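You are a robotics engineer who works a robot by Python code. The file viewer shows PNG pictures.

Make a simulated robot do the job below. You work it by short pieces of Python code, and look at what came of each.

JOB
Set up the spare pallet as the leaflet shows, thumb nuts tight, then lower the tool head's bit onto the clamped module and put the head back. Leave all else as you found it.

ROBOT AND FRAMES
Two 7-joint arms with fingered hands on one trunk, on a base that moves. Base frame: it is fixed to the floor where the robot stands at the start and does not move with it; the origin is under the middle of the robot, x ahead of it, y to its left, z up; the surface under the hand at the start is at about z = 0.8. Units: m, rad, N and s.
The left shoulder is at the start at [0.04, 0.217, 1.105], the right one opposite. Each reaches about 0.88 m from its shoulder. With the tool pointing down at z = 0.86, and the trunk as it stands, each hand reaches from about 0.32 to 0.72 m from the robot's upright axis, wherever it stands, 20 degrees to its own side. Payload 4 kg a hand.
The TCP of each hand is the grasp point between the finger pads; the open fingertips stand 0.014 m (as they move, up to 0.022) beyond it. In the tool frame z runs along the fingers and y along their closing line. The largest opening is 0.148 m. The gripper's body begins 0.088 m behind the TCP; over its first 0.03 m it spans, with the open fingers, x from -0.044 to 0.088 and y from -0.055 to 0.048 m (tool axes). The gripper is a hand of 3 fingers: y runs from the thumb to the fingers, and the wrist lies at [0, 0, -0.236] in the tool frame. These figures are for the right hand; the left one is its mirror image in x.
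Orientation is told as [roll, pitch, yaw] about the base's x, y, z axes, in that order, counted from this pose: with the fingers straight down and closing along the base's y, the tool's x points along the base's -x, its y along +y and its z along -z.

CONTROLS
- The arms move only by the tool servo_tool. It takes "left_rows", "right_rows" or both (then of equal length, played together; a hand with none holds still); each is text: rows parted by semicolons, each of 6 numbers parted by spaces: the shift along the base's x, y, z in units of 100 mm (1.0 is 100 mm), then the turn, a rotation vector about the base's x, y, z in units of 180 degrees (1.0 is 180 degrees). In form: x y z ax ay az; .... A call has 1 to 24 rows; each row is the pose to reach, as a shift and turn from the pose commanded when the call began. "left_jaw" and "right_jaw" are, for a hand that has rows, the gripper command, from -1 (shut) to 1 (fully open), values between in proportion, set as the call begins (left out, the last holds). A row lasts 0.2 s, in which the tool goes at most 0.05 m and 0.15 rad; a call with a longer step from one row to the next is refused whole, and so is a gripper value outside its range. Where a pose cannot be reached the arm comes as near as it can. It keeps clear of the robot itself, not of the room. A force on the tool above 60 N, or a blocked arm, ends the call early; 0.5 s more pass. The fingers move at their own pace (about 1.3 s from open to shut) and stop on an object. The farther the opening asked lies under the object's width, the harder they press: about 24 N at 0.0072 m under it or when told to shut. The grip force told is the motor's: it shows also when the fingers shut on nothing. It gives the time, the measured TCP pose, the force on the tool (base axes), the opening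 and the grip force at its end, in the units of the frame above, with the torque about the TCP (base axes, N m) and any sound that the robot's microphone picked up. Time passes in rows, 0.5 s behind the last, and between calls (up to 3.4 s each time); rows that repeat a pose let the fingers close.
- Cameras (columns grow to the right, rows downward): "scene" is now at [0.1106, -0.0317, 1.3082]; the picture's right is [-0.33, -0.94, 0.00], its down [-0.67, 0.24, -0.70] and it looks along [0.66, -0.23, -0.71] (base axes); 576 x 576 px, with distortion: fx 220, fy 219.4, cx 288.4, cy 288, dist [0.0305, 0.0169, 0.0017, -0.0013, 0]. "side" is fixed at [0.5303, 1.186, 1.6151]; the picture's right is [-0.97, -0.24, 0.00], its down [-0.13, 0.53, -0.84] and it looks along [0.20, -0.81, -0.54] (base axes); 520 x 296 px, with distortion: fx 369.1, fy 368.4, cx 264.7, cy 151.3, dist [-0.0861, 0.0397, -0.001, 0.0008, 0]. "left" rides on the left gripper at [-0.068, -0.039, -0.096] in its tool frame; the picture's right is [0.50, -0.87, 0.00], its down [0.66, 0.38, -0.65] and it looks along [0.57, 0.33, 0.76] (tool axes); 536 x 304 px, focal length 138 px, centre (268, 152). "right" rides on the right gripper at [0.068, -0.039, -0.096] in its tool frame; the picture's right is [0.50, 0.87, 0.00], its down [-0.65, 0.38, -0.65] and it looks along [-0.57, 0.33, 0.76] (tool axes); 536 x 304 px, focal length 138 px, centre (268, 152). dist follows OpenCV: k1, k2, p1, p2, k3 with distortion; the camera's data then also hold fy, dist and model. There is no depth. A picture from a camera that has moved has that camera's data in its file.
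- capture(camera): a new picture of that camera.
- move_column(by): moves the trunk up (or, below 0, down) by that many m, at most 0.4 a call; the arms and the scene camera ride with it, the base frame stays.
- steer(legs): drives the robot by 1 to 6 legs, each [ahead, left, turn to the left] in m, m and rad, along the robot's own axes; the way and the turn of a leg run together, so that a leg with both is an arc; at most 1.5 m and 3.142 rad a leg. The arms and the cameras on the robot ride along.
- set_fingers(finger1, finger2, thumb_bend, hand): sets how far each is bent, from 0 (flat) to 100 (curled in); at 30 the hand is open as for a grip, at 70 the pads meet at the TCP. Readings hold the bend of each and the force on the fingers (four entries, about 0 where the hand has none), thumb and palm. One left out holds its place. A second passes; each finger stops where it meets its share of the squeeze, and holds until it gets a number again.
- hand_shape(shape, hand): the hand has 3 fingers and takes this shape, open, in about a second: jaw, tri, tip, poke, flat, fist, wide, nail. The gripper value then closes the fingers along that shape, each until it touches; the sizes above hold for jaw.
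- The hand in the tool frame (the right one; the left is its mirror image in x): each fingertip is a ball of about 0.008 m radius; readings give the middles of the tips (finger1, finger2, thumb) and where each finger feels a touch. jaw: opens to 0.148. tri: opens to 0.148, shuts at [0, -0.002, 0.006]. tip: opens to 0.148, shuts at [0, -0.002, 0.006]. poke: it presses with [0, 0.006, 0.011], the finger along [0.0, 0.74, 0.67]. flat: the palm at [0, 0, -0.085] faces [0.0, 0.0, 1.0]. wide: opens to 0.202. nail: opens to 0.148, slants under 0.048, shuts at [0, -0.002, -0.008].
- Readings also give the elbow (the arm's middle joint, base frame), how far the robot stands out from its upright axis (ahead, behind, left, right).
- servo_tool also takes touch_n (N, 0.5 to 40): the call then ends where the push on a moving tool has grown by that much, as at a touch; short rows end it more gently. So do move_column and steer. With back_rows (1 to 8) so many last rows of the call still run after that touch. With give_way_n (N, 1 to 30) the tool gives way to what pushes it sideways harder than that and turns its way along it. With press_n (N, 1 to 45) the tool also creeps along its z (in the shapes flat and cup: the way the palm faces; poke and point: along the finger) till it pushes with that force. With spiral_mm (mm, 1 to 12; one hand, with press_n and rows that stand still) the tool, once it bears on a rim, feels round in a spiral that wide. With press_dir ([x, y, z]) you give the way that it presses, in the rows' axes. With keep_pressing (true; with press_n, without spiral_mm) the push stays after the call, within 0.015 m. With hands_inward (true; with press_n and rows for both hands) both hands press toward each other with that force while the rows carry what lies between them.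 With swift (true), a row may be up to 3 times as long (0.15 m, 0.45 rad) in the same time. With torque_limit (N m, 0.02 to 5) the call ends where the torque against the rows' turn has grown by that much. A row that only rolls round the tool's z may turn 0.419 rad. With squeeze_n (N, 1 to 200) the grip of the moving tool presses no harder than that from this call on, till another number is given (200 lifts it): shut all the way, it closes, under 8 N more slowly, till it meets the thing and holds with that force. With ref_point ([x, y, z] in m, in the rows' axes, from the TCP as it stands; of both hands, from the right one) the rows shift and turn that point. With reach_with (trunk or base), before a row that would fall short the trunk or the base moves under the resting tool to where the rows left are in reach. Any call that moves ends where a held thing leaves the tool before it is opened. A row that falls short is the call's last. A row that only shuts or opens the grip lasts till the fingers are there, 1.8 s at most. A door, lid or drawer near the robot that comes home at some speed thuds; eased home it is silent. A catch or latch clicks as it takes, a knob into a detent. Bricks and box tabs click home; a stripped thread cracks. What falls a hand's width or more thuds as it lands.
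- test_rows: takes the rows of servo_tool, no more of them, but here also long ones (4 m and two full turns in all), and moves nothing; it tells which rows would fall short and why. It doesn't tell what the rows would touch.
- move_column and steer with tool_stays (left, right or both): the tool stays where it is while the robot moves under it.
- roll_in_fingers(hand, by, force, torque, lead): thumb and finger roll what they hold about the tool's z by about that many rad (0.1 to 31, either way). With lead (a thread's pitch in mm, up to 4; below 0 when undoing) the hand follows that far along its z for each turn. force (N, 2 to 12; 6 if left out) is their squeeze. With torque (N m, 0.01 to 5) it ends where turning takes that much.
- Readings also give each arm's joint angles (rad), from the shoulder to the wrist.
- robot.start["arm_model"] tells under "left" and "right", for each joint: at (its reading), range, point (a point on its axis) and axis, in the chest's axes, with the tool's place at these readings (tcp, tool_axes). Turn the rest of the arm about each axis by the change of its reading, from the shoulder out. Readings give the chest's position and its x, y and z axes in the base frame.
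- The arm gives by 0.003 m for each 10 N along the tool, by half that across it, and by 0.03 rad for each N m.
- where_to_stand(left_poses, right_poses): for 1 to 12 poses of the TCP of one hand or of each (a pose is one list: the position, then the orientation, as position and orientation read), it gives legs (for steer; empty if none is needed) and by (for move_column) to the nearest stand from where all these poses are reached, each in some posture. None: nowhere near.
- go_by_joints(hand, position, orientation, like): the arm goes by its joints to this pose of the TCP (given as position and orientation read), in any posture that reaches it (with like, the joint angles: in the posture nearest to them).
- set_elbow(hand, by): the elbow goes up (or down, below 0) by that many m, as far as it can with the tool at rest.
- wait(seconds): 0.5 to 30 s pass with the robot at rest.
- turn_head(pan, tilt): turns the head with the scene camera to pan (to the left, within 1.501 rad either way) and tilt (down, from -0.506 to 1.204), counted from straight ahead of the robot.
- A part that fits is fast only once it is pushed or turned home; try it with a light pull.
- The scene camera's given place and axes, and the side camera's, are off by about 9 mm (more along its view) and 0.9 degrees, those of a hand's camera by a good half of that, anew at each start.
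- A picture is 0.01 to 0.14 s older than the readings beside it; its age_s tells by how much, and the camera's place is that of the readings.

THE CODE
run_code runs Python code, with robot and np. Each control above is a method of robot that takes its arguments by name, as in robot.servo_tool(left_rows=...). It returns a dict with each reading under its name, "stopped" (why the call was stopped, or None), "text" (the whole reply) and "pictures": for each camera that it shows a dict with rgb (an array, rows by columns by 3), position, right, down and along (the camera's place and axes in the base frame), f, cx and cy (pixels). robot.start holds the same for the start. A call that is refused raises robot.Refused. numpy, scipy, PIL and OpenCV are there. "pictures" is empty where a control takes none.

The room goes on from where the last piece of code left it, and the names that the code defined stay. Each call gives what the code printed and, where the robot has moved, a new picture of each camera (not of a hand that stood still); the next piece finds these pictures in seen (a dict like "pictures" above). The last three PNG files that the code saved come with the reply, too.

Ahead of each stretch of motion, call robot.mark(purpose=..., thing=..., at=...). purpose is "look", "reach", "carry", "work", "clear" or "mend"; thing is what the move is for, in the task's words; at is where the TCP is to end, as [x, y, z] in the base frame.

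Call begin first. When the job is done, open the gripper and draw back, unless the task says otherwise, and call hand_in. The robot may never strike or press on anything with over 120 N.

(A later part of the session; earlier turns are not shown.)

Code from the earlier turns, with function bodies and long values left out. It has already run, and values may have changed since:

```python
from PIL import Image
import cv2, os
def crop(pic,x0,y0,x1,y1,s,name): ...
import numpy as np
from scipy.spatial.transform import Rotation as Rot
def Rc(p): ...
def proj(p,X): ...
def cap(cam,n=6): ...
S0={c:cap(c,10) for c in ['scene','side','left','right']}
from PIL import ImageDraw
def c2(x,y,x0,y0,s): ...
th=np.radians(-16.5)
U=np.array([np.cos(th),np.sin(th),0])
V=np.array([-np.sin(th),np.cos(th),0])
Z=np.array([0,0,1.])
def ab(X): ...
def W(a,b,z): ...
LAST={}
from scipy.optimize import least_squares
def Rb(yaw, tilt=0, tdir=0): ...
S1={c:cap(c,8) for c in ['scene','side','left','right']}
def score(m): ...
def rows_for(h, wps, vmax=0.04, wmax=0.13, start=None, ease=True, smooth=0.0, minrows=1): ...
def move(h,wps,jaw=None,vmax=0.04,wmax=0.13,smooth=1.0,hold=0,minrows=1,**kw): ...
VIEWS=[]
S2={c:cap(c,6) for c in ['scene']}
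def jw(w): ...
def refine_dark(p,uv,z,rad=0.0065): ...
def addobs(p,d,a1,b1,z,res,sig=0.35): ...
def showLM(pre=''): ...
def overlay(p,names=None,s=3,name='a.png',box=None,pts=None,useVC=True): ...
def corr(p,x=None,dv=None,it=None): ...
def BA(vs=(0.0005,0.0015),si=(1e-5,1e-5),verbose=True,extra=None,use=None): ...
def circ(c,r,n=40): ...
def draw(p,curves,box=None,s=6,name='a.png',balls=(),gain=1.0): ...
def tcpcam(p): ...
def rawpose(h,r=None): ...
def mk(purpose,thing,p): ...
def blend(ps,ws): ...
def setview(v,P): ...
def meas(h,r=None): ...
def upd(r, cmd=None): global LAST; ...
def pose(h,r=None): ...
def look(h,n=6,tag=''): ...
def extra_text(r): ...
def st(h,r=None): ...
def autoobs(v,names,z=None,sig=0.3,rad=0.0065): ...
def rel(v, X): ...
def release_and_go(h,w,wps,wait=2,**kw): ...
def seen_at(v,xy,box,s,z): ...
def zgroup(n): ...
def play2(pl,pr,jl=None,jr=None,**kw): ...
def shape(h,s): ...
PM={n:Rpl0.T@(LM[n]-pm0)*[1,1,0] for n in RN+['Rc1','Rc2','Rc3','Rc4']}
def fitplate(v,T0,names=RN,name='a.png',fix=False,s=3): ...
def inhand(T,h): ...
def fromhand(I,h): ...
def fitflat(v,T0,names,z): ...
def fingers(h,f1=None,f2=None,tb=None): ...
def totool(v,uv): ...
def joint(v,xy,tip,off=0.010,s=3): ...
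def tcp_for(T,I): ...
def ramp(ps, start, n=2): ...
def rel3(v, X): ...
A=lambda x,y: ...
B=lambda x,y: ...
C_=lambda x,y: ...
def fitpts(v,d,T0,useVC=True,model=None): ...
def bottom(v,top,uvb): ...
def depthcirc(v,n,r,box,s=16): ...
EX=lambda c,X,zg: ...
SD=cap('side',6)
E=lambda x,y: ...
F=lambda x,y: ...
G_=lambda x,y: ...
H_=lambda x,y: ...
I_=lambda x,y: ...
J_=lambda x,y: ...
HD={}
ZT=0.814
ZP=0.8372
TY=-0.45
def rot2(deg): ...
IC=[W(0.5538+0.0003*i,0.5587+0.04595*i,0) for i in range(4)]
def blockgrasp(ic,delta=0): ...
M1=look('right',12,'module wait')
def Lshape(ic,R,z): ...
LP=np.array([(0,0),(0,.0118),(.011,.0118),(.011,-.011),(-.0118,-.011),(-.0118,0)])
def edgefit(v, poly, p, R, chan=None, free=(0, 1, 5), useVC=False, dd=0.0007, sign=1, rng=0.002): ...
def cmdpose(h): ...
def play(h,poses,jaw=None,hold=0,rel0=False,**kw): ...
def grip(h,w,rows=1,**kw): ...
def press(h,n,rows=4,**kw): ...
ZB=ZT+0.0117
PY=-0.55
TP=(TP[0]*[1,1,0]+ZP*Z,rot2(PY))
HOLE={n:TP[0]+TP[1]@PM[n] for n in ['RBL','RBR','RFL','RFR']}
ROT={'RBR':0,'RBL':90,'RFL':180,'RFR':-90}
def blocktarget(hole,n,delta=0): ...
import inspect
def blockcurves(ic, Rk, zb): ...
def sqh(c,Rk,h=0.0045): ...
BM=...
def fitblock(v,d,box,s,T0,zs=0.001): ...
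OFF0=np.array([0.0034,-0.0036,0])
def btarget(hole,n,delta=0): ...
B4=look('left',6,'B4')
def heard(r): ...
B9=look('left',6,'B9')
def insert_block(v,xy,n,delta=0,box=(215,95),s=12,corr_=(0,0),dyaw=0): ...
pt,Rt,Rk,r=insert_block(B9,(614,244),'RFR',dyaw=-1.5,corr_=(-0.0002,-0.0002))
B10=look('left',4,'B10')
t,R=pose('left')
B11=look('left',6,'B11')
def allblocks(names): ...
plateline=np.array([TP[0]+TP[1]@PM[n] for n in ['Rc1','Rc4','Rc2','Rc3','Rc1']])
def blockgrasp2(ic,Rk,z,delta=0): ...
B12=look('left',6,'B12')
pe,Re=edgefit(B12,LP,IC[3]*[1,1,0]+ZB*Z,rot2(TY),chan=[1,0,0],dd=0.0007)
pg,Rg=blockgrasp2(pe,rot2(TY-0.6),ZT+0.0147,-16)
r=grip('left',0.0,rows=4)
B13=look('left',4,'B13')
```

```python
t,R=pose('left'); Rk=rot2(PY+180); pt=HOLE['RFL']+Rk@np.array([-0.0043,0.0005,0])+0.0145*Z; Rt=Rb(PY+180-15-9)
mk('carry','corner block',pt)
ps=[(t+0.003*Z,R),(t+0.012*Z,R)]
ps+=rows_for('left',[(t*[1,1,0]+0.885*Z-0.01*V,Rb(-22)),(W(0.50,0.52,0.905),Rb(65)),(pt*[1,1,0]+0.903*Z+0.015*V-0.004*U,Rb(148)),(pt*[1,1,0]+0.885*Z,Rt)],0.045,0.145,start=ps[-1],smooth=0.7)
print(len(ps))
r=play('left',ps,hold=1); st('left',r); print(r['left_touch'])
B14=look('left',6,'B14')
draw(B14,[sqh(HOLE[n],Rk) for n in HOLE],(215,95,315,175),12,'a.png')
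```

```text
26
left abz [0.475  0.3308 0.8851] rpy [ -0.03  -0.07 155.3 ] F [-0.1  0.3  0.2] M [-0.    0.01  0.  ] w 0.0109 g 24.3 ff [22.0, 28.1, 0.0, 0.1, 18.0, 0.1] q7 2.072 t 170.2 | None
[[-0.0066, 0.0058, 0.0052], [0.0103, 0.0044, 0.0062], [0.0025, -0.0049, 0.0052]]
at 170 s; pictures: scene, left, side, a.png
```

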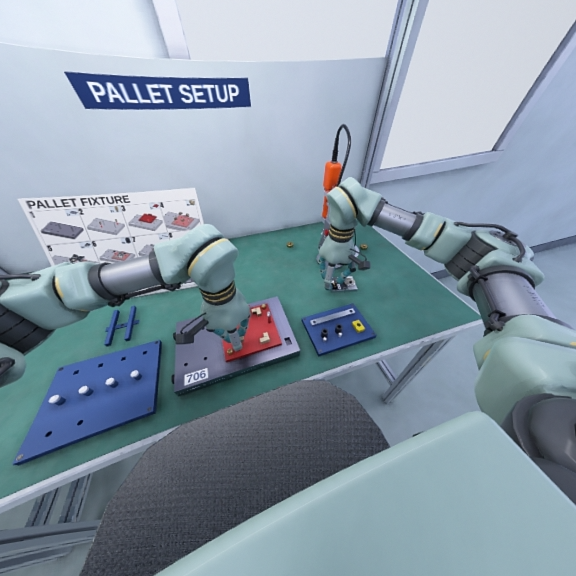

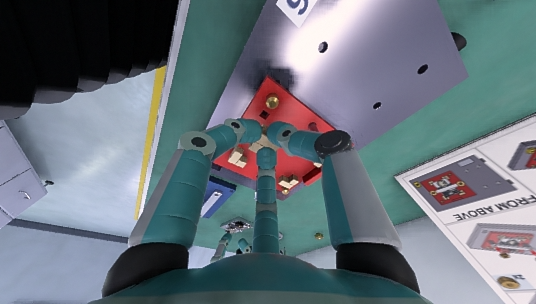

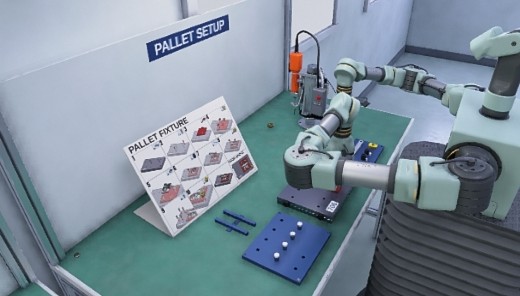

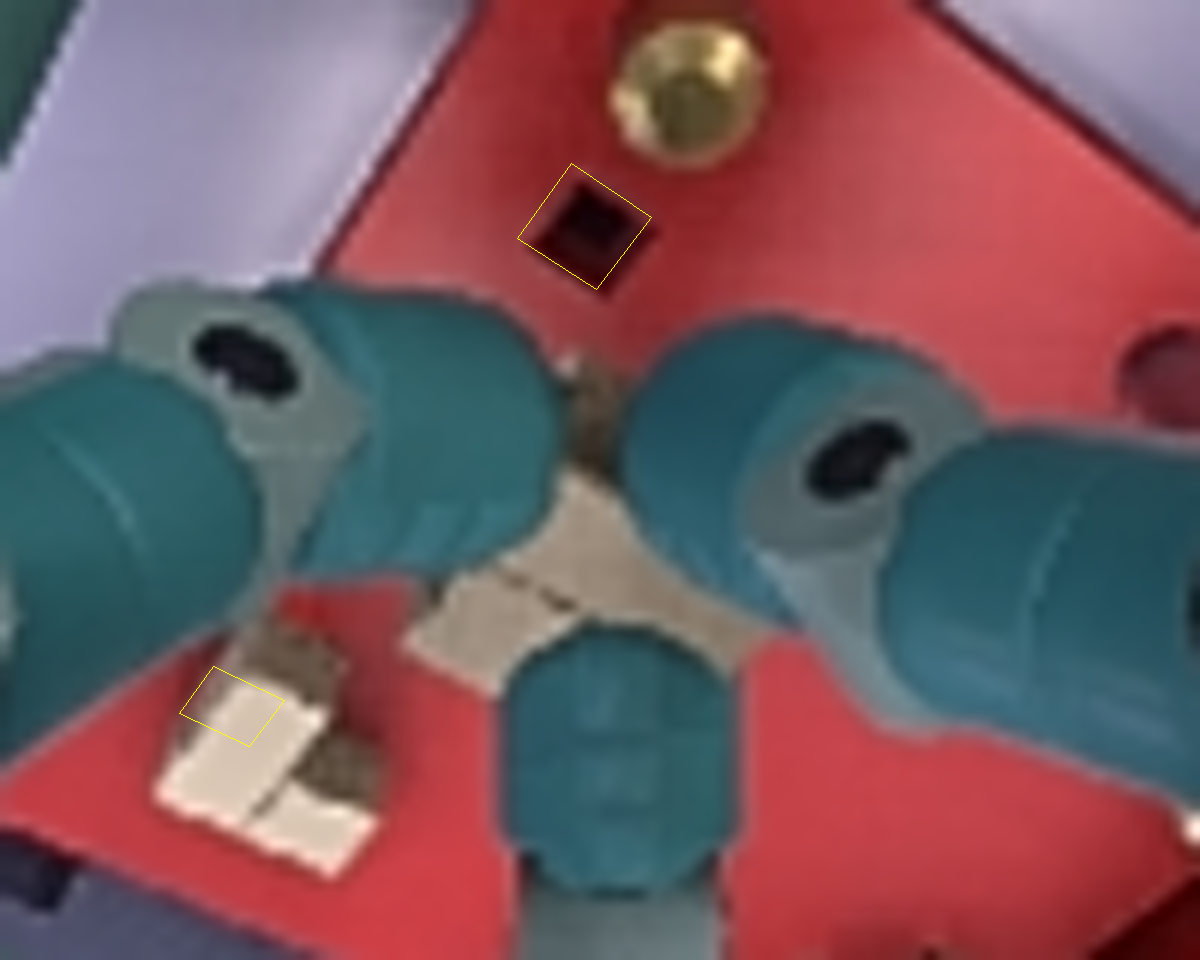

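```python
crop(B14,240,115,295,160,18,'a.png')
t,R=pose('left')
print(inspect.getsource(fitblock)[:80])
BM['ob']=np.array([.0095,-.0095,-.0174])  # peg's bottom corner
BM['s1']=np.array([.011,0,0]); BM['s2']=np.array([0,0,0.])
# reference: block 2 in the hand (known to go in well)
for v,d_,n in [(B4,dict(oc=(608,442),ob=(612,338),e1=(403,617),e2=(815,627)),'RBR'),(B9,dict(oc=(603,447),ob=(606,340),e1=(408,628),e2=(810,622)),'RFR'),(B14,dict(oc=(567,468),ob=(578,348),e1=(398,648),e2=(775,633)),'RFL')]:
    Rk_=rot2(PY+ROT[n]); tt=v['tcp'][0]
    p_,R_=fitblock(v,d_,(215,95),12,(tt+Rk_@np.array([-0.0041,0.0047,-0.003]),Rk_))
    print('  peg tip rel TCP',(Rk_.T@(p_+R_@np.array([.0055,-.0055,-.0174])-tt)*1000).round(1),'peg root',(Rk_.T@(p_+R_@np.array([.0055,-.0055,-.0117])-tt)*1000).round(1))
hs=seen_at(B14,(593,240),(215,95),12,ZP); print(ab(hs),ab(t)); print('D1',ab(seen_at(B14,(688,92),(215,95),12,0.847)))
print([ab(t+R@np.array(x)) for x in LAST['left_fingertips']])
```

```text
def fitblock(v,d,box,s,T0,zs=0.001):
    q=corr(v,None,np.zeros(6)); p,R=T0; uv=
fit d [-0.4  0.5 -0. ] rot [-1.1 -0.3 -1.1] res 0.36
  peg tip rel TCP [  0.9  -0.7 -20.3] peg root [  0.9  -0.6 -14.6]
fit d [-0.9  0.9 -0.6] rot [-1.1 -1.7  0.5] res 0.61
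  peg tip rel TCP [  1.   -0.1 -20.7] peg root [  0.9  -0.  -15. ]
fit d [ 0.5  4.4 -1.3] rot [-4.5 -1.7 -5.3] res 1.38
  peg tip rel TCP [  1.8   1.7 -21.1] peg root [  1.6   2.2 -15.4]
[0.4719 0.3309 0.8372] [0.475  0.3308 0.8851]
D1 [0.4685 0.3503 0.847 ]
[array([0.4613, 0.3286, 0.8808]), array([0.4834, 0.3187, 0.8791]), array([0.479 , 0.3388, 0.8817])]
at 170 s; pictures: a.png
```

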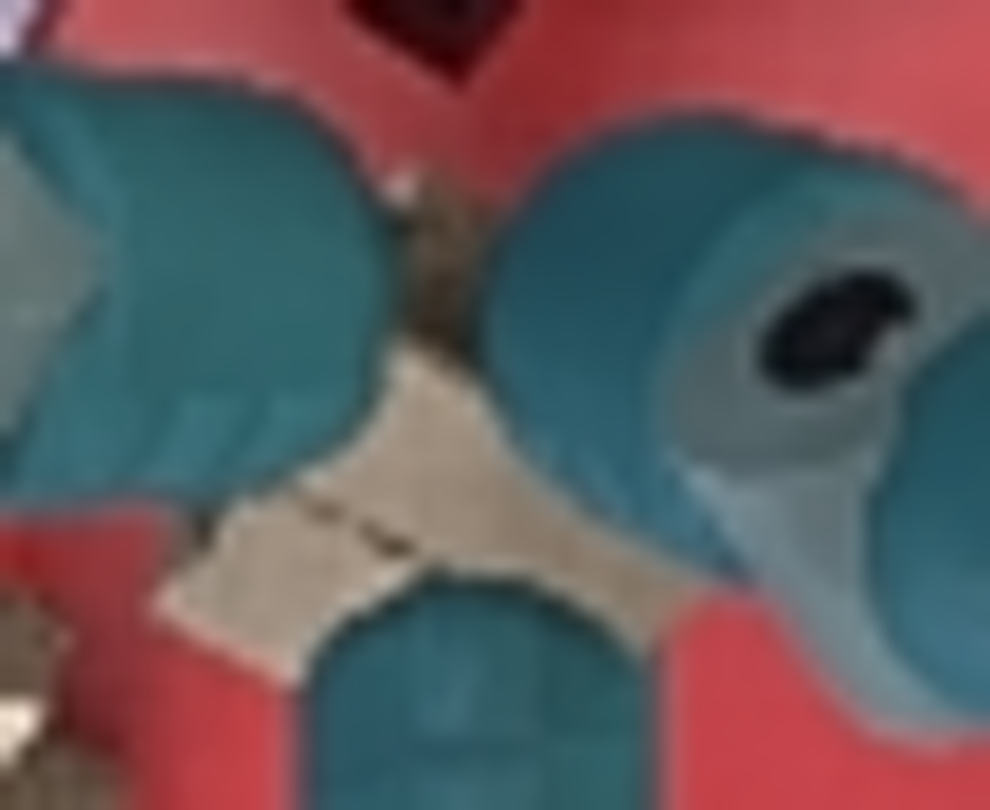

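```python
def fitblock2(v,pts,lines,box,s,T0,zs=0.001,ts=np.radians(8)):
    q=corr(v,None,np.zeros(6)); p,R=T0
    def f(x):
        RR=Rot.from_rotvec(x[3:]).as_matrix()@R; P=lambda m: proj(q,p+x[:3]+RR@np.array(m))[0]; o=[]
        for n,xy in pts.items(): o+=list((P(BM[n])-c2(xy[0],xy[1],box[0],box[1],s))/0.4)
        for (m0,m1),xys in lines:
            a,b=P(m0),P(m1); e=(b-a)/np.linalg.norm(b-a)
            for xy in xys: d=c2(xy[0],xy[1],box[0],box[1],s)-a; o.append((d[0]*e[1]-d[1]*e[0])/0.3)
        return np.r_[o,x[2]/zs,x[3:5]/ts]
    so=least_squares(f,np.zeros(6),x_scale=0.001); p2=p+so.x[:3]; R2=Rot.from_rotvec(so.x[3:]).as_matrix()@R
    print('fit d',(R.T@so.x[:3]*1000).round(1),'rot',np.degrees(R.T@so.x[3:]).round(1),'res',so.fun.round(1)); return p2,R2
Rk_=rot2(PY+180); tt=B14['tcp'][0]
lines=[(([.011,0,0],[0,0,0]),[(300,495),(410,550)]),(([.011,.0118,0],[0,.0118,0]),[(180,625),(290,685)]),(([-.0118,-.011,0],[-.0118,0,0]),[(692,603),(655,650)]),(([.011,-.011,0],[-.0118,-.011,0]),[(465,378)]),(([.011,-.011,0],[.011,.0118,0]),[(190,565),(235,505)]),(([0,0,0],[0,.0118,0]),[(420,565)])]
p_,R_=fitblock2(B14,dict(oc=(398,338),e1=(150,607),ob=(410,170)),lines,(240,115),18,(tt+Rk_@np.array([-0.0036,0.009,-0.0035]),Rk_))
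print('  peg tip rel TCP',(Rk_.T@(p_+R_@np.array([.0055,-.0055,-.0174])-tt)*1000).round(1),'peg root',(Rk_.T@(p_+R_@np.array([.0055,-.0055,-.0117])-tt)*1000).round(1))
L3=np.c_[np.r_[LP,LP[:1]],np.zeros(7)]
sq3=np.array([[.0055+a,-.0055+b,-.0174] for a,b in [(-.004,-.004),(.004,-.004),(.004,.004),(-.004,.004),(-.004,-.004)]])
draw(B14,[p_+L3@R_.T,p_+(L3-[0,0,.0117])@R_.T,p_+sq3@R_.T],(240,115,295,160),18,'a.png')
```

```text
fit d [-0.2 -1.1 -0.9] rot [-3.1 -1.6 -1.5] res [-0.9 -0.7 -0.9  0.1  0.4 -0.6 -0.5  0.5  0.3 -0.2 -0.3  1.7 -0.1  1.1 -0.2 -3.8 -0.9  0.4  0.1]
  peg tip rel TCP [  2.    1.4 -21.3] peg root [  1.8   1.7 -15.6]
at 170 s; pictures: a.png
```

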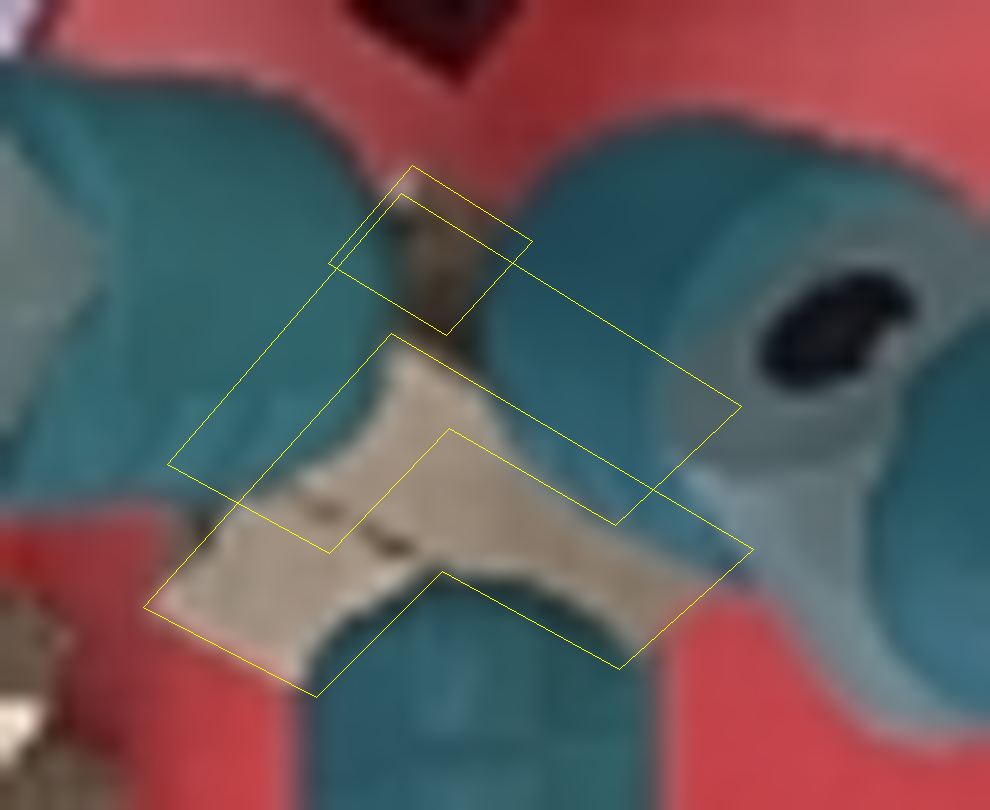

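```python
t,R=pose('left')
Rt=Rot.from_euler('z',np.radians(1.5)).as_matrix()@R
Rt=Rot.from_rotvec(Rk_@np.radians([2.0,1.0,0])).as_matrix()@Rt
pegt=R.T@(p_+R_@np.array([.0055,-.0055,-.0174])-t)
pt=hs-0.0057*Z-Rt@pegt+Rk_@np.array([-0.0004,0.0001,0]); print(ab(pt))
mk('carry','corner block',pt)
r=play('left',rows_for('left',[(pt+0.011*Z,Rt)],0.02))
r=move('left',[(pt-0.004*Z,Rt)],vmax=0.003,touch_n=7); st('left',r); print(r['left_touch'],heard(r))
B15=look('left',4,'B15'); draw(B15,allblocks(['RBL','RBR','RFR','RFL'])+[plateline],(195,75,335,195),8,'a.png')
```

```text
[0.4739 0.3329 0.8528]
left abz [0.474  0.3322 0.8522] rpy [  1.44   1.44 156.75] F [-0.7 -0.9  2. ] M [-0.04  0.05 -0.03] w 0.0104 g 23.8 ff [24.2, 28.1, 0.0, 0.1, 19.6, 0.0] q7 2.128 t 173.0 | stopped in row 7 (left hand): the force on the tool changed by as much as was asked; the commanded pose now lies on the row's line, as far along as the tool got
  >> stopped in row 7 (left hand): the force on the tool changed by as much as was asked; the commanded pose now lies on the row's line, as far along as the tool got
[[-0.0068, 0.0052, 0.006], [0.009, 0.0052, 0.0057], [0.0016, -0.0064, 0.0057]] []
at 173 s; pictures: scene, left, side, a.png
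```

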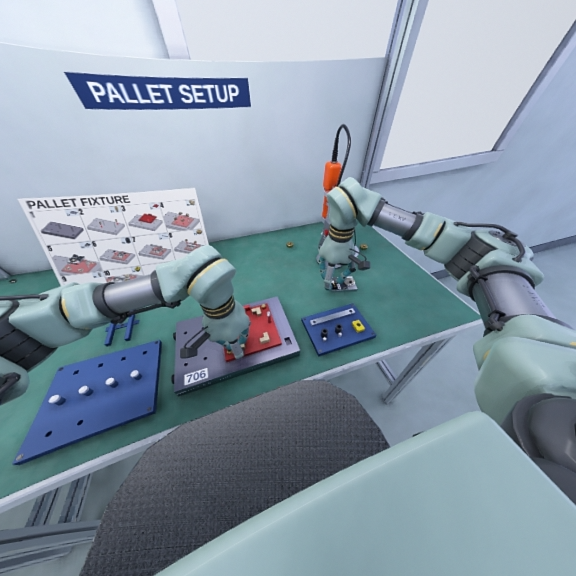

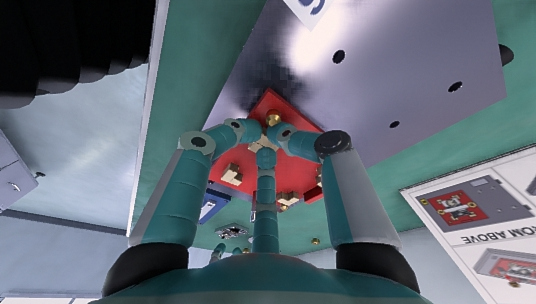

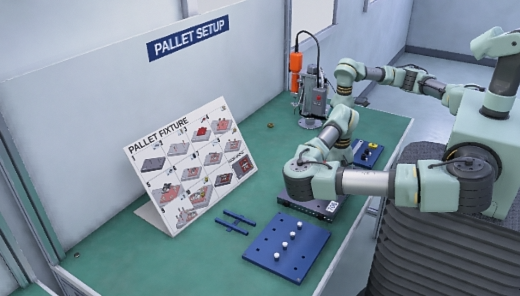

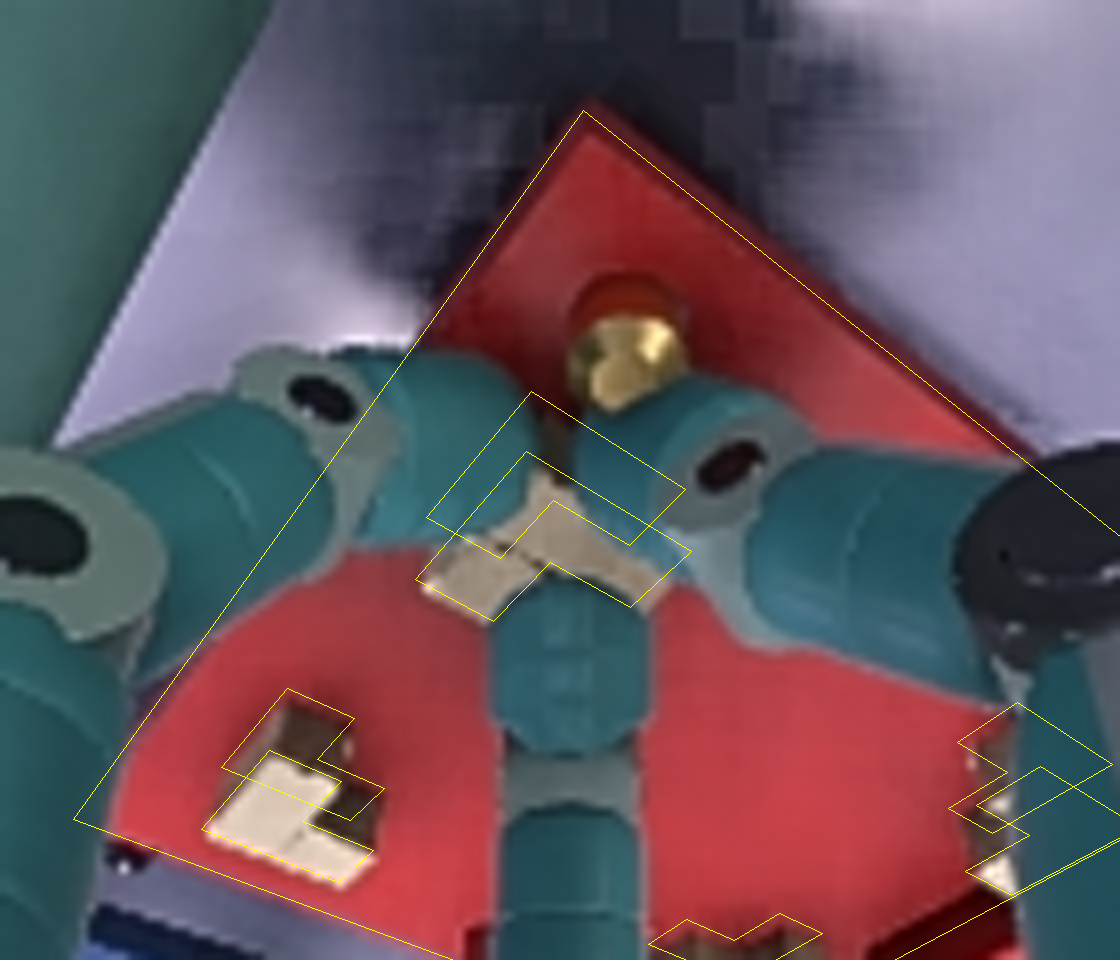

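```python
t,R=pose('left')
mk('clear','corner block',t+0.05*Z)
t2=t+0.0012*U-0.0005*V
ps=[(t,R),(t2,R),(t2,R),(t2+0.004*Z,R),(t2+0.014*Z,R),(t2+0.032*Z,R),(t2+0.05*Z,R)]
r=play('left',ps,jaw=jw(0.021)); st('left',r); print(heard(r))
B16=look('left',8,'B16'); draw(B16,allblocks(['RBL','RBR','RFR','RFL'])+[plateline],(195,65,335,185),8,'a.png')
S3=cap('scene',8); S3['hand']='scene'; crop(S3,200,280,380,380,6,'b.png')
crop(M1,180,60,360,200,6,'c.png')
```

```text
left abz [0.4751 0.3319 0.9024] rpy [  1.45   1.5  156.82] F [ 0.   0.9 -0.7] M [-0.02  0.03  0.01] w 0.0215 g 0.1 ff [0.0, 0.0, 0.0, 0.0, 0.1, 0.1] q7 2.112 t 175.6 | None
[]
at 176 s; pictures: scene, left, side, a.png, b.png, c.png
```

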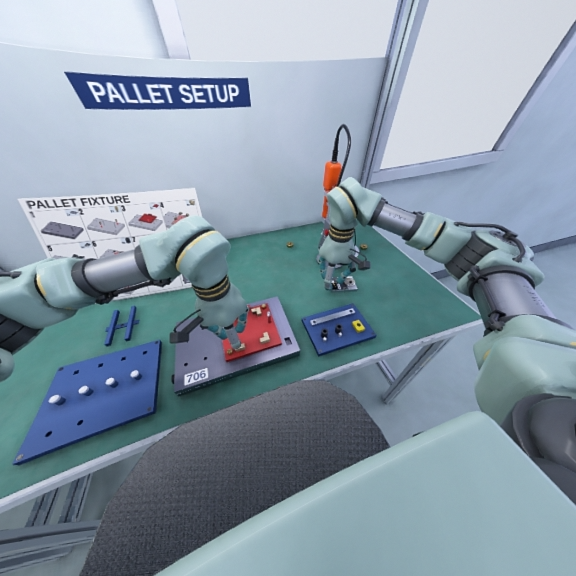

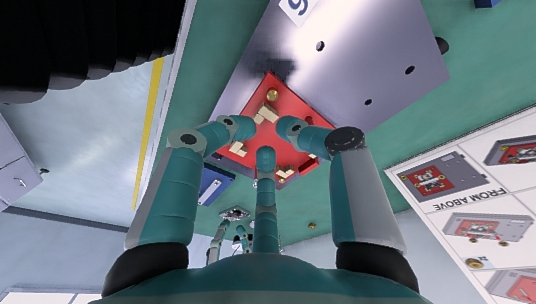

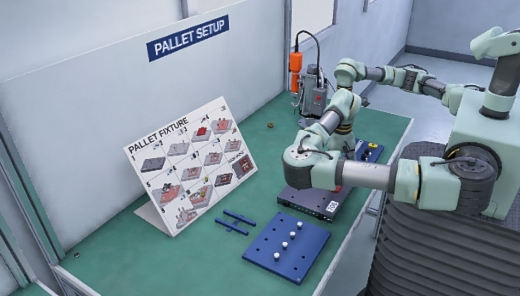

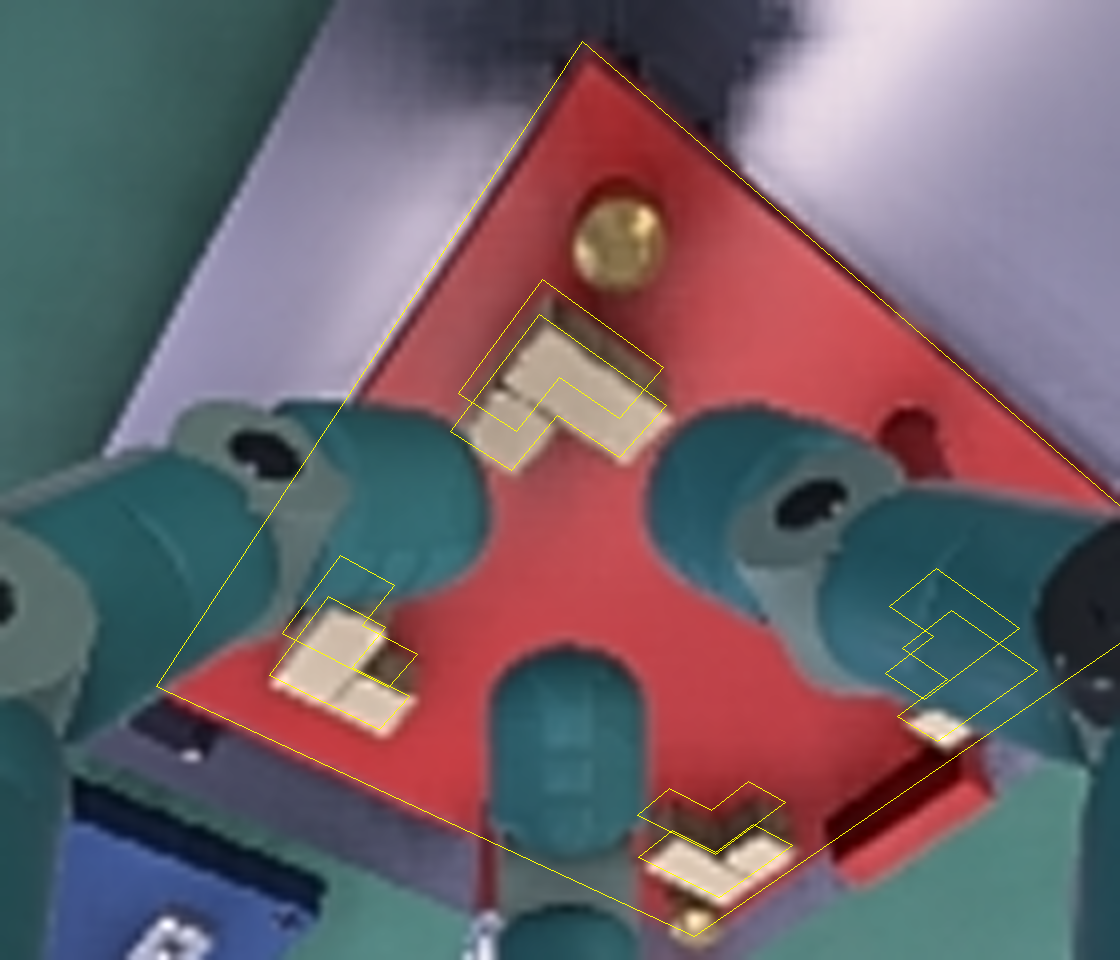

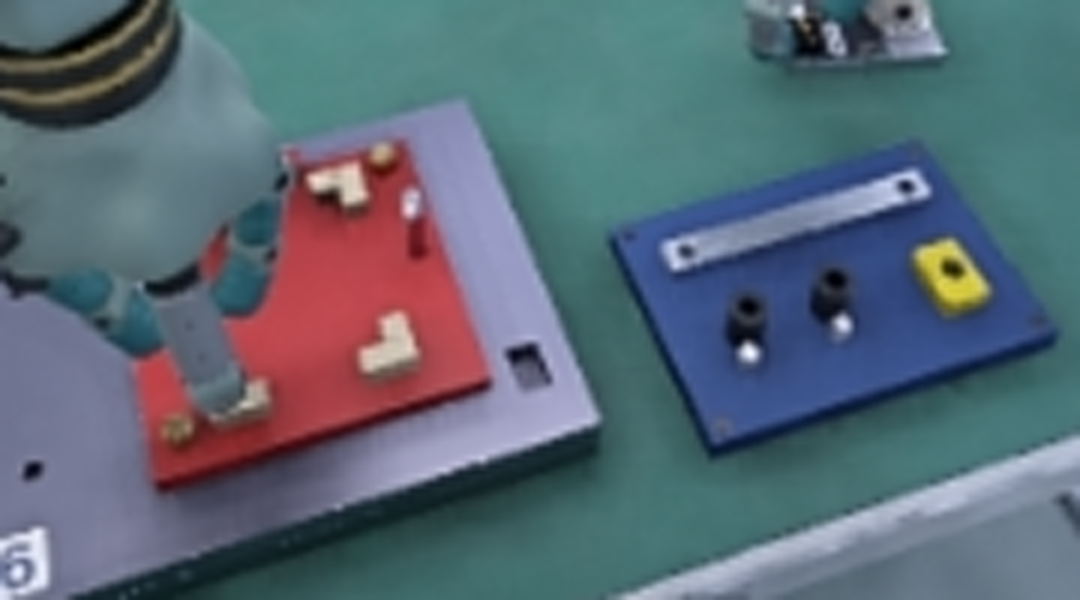

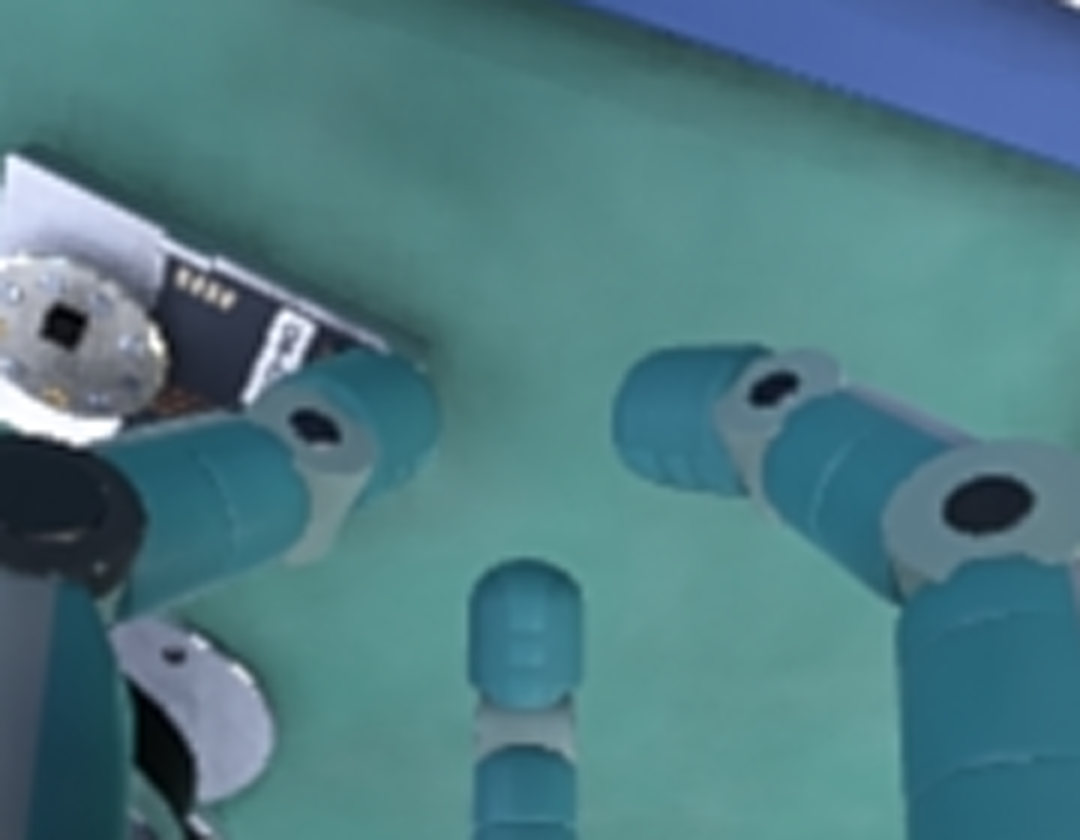

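```python
for i,v in enumerate(VIEWS): print(i,v['hand'],v.get('tag'),ab(v['tcp'][0]) if 'tcp' in v else None,end=' | ')
print(); print({k:ab(v) for k,v in HD.items()})
M2=look('right',8,'M2'); crop(M2,0,0,536,304,2.5,'a.png'); crop(M2,120,65,270,185,8,'b.png')
import os; print(os.listdir('.'))
```

```text
0 left start [0.4642 0.2133 1.0065] | 1 left stand A [0.576  0.4045 1.0075] | 2 right start [ 0.4602 -0.246   0.9546] | 3 right stand A [ 0.4421 -0.0354  0.9546] | 4 left leaf1 [0.7318 0.4904 0.8979] | 5 left leaf2 [0.7575 0.6611 0.9055] | 6 left dowel hover [0.4416 0.6368 0.885 ] | 7 left dowel pre [0.4375 0.653  0.8306] | 8 left dowel gripped [0.4373 0.6529 0.8306] | 9 left D1 hover [0.4686 0.3501 0.8876] | 10 left D1 touch [0.4672 0.3503 0.8487] | 11 left D1 pressed [0.4675 0.3499 0.8436] | 12 left D1 done [0.4675 0.3507 0.8843] | 13 left dowel2 pre [0.4381 0.6984 0.8504] | 14 left D2 hover [0.5776 0.2373 0.8879] | 15 left D2 touch [0.5764 0.2347 0.8436] | 16 right plate hover [0.7165 0.2017 0.8867] | 17 left k1 hover [0.5527 0.5598 0.88  ] | 18 right plate pre [0.7168 0.1979 0.8115] | 19 right plate gripped [0.7188 0.1992 0.8134] | 20 right plate slipped [0.7178 0.1987 0.8321] | 21 right tab hover [0.7552 0.2251 0.8445] | 22 right tab pinched [0.7501 0.2256 0.8231] | 23 right tab lifted [0.7532 0.2242 0.8304] | 24 right tab held [0.7533 0.2243 0.8305] | 25 right plate hover 2 [0.7122 0.2273 0.8451] | 26 right fingers on [0.712  0.2286 0.8134] | 27 right squeezed [0.7116 0.2288 0.8121] | 28 right squeezed2 [0.7118 0.2289 0.8119] | 29 right squeezed3 [0.7112 0.2267 0.8149] | 30 right squeezed4 [0.7094 0.228  0.8154] | 31 right squeezed5 [0.7095 0.2279 0.8154] | 32 right lift2 [0.7115 0.2278 0.8208] | 33 right over studs [0.5304 0.2915 0.9086] | 34 right on studs [0.5314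 0.2898 0.8859] | 35 right plate down [0.5324 0.2906 0.845 ] | 36 right plate pressed [0.532  0.2896 0.8436] | 37 right plate released [0.5232 0.2937 0.8812] | 38 right plate pushed [0.5229 0.2934 0.8524] | 39 right module wait [0.5796 0.025  0.8787] | 40 left k1 pre [0.5575 0.5564 0.8435] | 41 left k1 gripped [0.5575 0.5556 0.8291] | 42 left k1 gripped [0.5573 0.5558 0.8287] | 43 left BL hover [0.5653 0.3276 0.8885] | 44 left K5 [0.5653 0.3276 0.8885] | 45 left K6 [0.5687 0.3296 0.8519] | 46 left K7 [0.5689 0.3289 0.8515] | 47 left K8 [0.5696 0.3289 0.8515] | 48 left K9 [0.5694 0.3286 0.8697] | 49 left B2 [0.556  0.6037 0.8458] | 50 left B3 [0.5582 0.6006 0.8303] | 51 left B3 [0.5578 0.6016 0.8289] | 52 left B4 [0.5663 0.2572 0.8847] | 53 left B5 [0.5681 0.2585 0.8515] | 54 left B6 [0.5679 0.2582 0.8808] | 55 left B7 [0.5572 0.6469 0.8441] | 56 left B8 [0.5582 0.6469 0.8286] | 57 left B9 [0.471  0.2592 0.8853] | 58 left B10 [0.4719 0.259  0.8522] | 59 left B11 [0.4715 0.2592 0.8819] | 60 left B12 [0.5556 0.6918 0.8442] | 61 left B13 [0.5569 0.69   0.8289] | 62 left B14 [0.475  0.3308 0.8851] | 63 left B15 [0.474  0.3322 0.8522] | 64 left B16 [0.4751 0.3319 0.9024] | 
{'boxTFL': array([ 0.6772, -0.0085,  0.9987]), 'boxBFL': array([ 0.6737, -0.01  ,  0.8919]), 'boxBFR': array([ 0.6596, -0.0424,  0.8978]), 'boxTBL': array([ 0.7264, -0.0154,  0.9966]), 'label': array([ 0.6559, -0.1088,  0.8653]), 'ringc': array([ 0.6948, -0.0796,  0.8824]), 'screw': array([ 0.6638, -0.1016,  0.8823]), 'knob': array([ 0.7512, -0.0612,  1.0718]), 'cablefront': array([ 0.6384, -0.0734,  0.953 ]), 'topFR': array([ 0.7015, -0.0886,  1.0475]), 'basescrew': array([ 0.7135, -0.0477,  0.807 ])}
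['now.json', '.link', '.new', 'a.png', '.mark', 'c.png', '.shown', 'printed.txt', 'pics', 'b.png']
at 176 s; pictures: a.png, b.png
```

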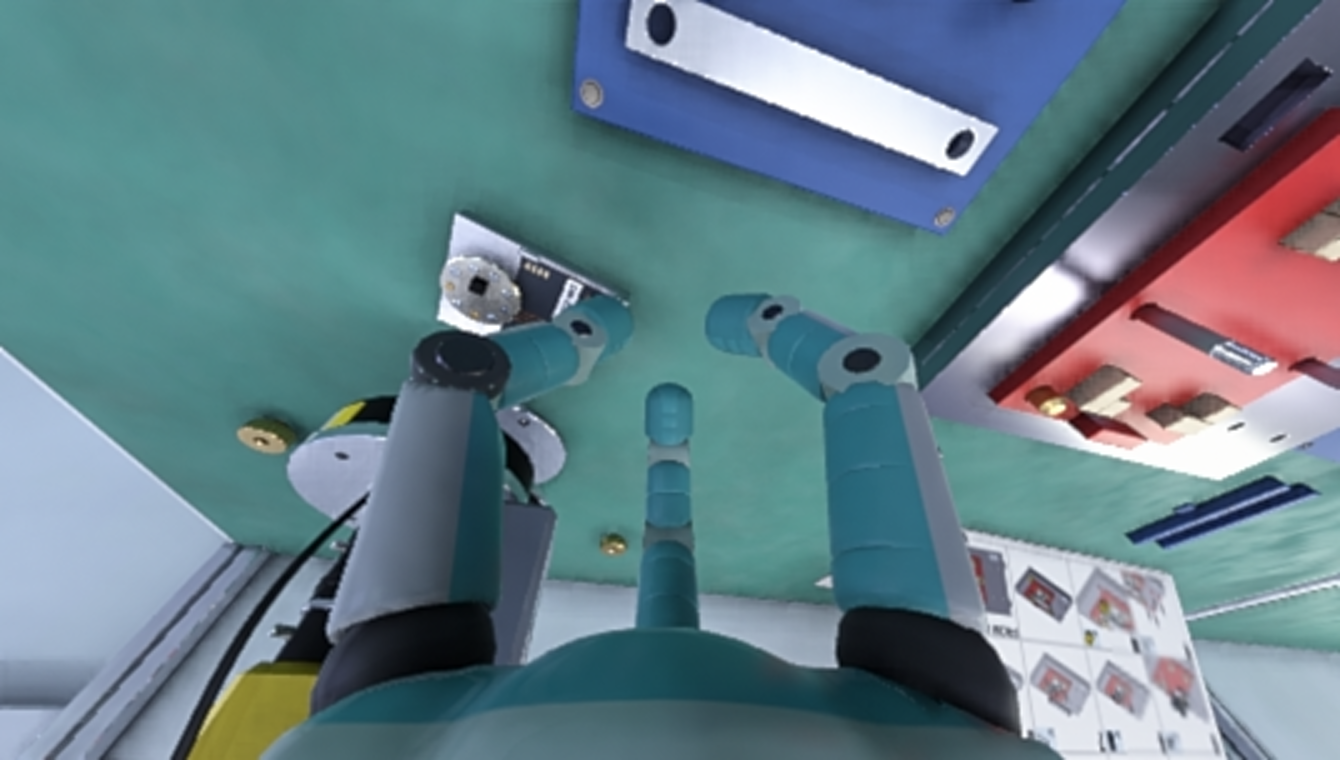

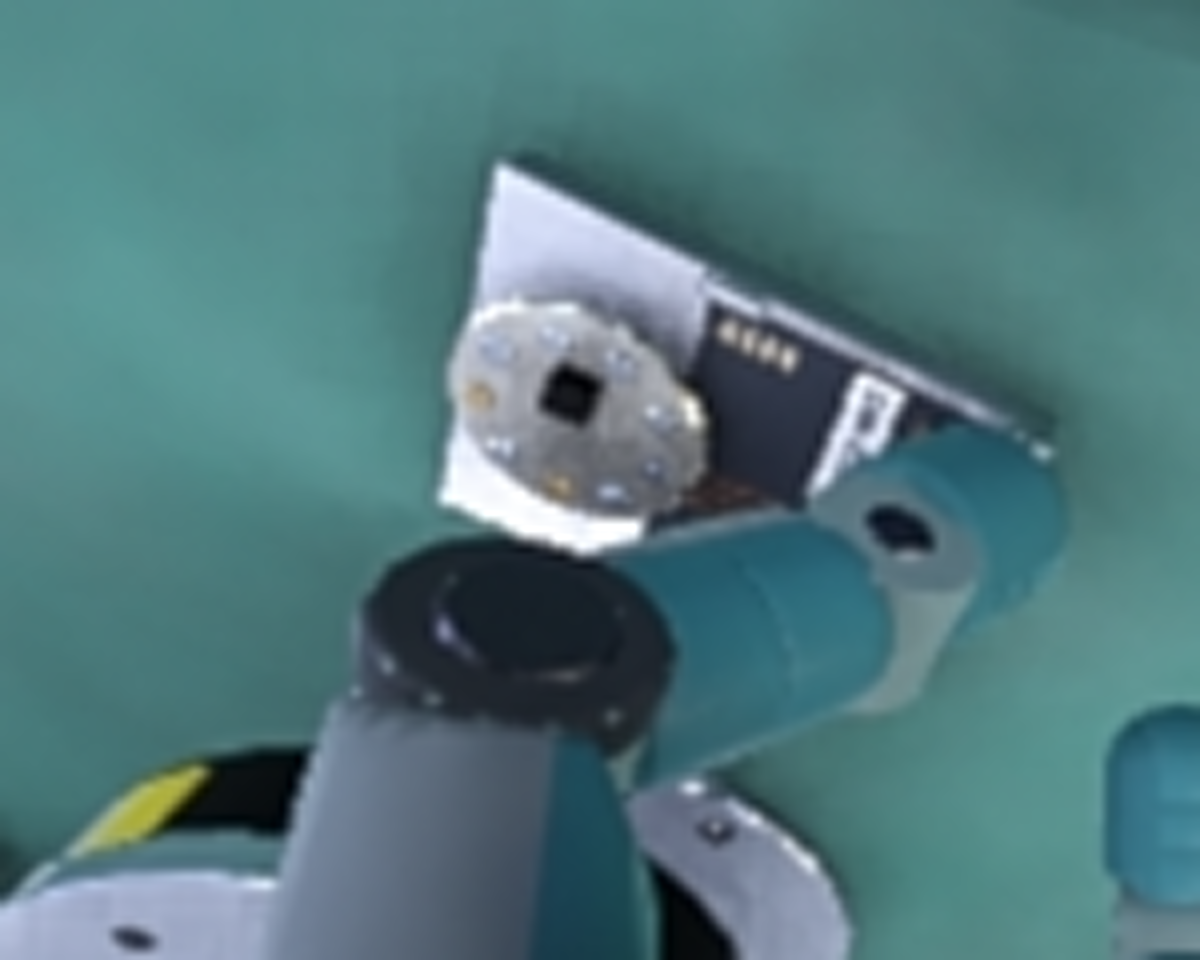

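```python
Xm=W(0.617,-0.041,0.81)
def around(v,X,rad,size=400,gain=1.0):
    q=corr(v); d=(X-q['position']); dep=d@Rc(q)[2]
    if dep<0.02: return None
    u=proj(q,X)[0]; H,Wd=v['rgb'].shape[:2]
    if not(0<u[0]<Wd and 0<u[1]<H): return None
    # re-render as a virtual camera looking at X, upright
    f_=d/np.linalg.norm(d); rt=np.cross(f_,Z); rt/=np.linalg.norm(rt); dn=np.cross(f_,rt)
    g=(np.arange(size)-size/2+.5)/(size/2)*rad; A_,B_=np.meshgrid(g,g)
    P=X+A_.reshape(-1,1)*rt+B_.reshape(-1,1)*dn; uv=proj(q,P).astype(np.float32)
    im=cv2.remap(v['rgb'],uv[:,0].reshape(size,size),uv[:,1].reshape(size,size),cv2.INTER_CUBIC)
    if gain!=1: im=np.uint8(255*(im/255.)**(1/gain))
    return im
def sheet(vs,X,rad,name,size=300,cols=4,gain=1.0):
    ims=[]
    for n,v in vs:
        im=around(v,X,rad,size,gain)
        if im is None: continue
        I=Image.fromarray(im); ImageDraw.Draw(I).text((2,2),str(n)+' %.2f'%np.linalg.norm(X-v['position']),fill=(255,255,0)); ims.append(np.array(I))
    while len(ims)%cols: ims.append(np.zeros((size,size,3),np.uint8))
    Image.fromarray(np.vstack([np.hstack(ims[i:i+cols]) for i in range(0,len(ims),cols)])).save(name); return len(ims)
print(type(S0),type(S1),type(S2),type(SD))
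vs=[(i,VIEWS[i]) for i in [2,3,14,15,16,18,21,25,33,35,37,38,39,43,45,48,62,63,64]]
print(sheet(vs,Xm,0.075,'a.png'))
```

```text
<class 'dict'> <class 'dict'> <class 'dict'> <class 'dict'>
12
at 176 s; pictures: a.png
```

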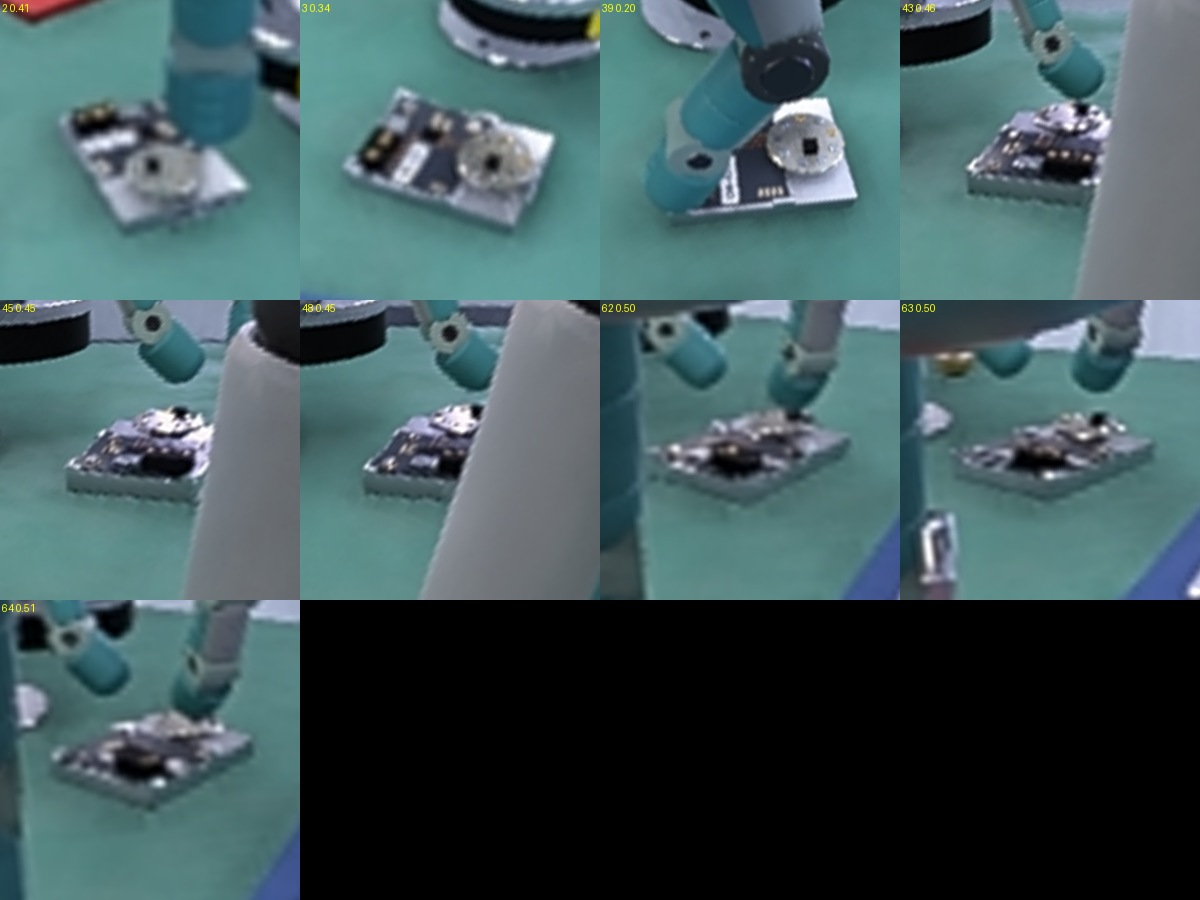

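```python
def tileray(v,X,rad,size,xy):
    q=corr(v); d=X-q['position']; f_=d/np.linalg.norm(d); rt=np.cross(f_,Z); rt/=np.linalg.norm(rt); dn=np.cross(f_,rt)
    P=X+(xy[0]%size-size/2+.5)/(size/2)*rad*rt+(xy[1]%size-size/2+.5)/(size/2)*rad*dn; e=P-q['position']; return q['position'],e/np.linalg.norm(e)
def trirays(rs):
    A=np.zeros((3,3)); b=np.zeros(3)
    for o,e in rs:
        w=1/max(0.15,np.linalg.norm(Xm-o))**2; M=(np.eye(3)-np.outer(e,e))*w; A+=M; b+=M@o
    X=np.linalg.solve(A,b); return X,[round(np.linalg.norm(np.cross(X-o,e))*1000,1) for o,e in rs]
obs={'RL':{3:(403,89),45:(67,467),43:(967,172),48:(364,470),64:(52,764),2:(150,88)},'FL':{3:(345,166),39:(672,213),64:(152,793),2:(60,118),63:(1047,483)},'FR':{3:(515,223),39:(856,197),64:(252,742),2:(124,225),63:(1154,441)},'RR':{3:(555,135),39:(827,100),2:(248,184)},'shaft':{3:(492,161),39:(810,146),45:(180,410),43:(1081,104),2:(153,163),63:(1098,416)}}
del obs['RL'][2]
MD={}
for n,o in obs.items():
    X,res=trirays([tileray(VIEWS[i],Xm,0.075,300,xy) for i,xy in o.items()]); MD[n]=X; print(n,ab(X),res)
print(sheet([(i,VIEWS[i]) for i in [3,39,45,43]],Xm,0.06,'a.png',size=600,cols=2,gain=1.3))
for i,n in [(4,'b.png'),(5,'c.png')]: crop(VIEWS[i],0,0,536,304,2.5,n)
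```

```text
RL [ 0.6564 -0.0098  0.8114] [np.float64(1.3), np.float64(0.8), np.float64(0.7), np.float64(1.0), np.float64(3.6)]
FL [0.5966 0.0057 0.8111] [np.float64(1.8), np.float64(1.3), np.float64(2.2), np.float64(2.3), np.float64(2.6)]
FR [ 0.5741 -0.077   0.8091] [np.float64(0.9), np.float64(0.1), np.float64(1.4), np.float64(0.9), np.float64(0.9)]
RR [ 0.6329 -0.0929  0.8106] [np.float64(0.9), np.float64(0.8), np.float64(1.9)]
shaft [ 0.5998 -0.0642  0.8236] [np.float64(1.0), np.float64(0.4), np.float64(1.1), np.float64(2.2), np.float64(0.7), np.float64(0.2)]
4
at 176 s; pictures: a.png, b.png, c.png
```

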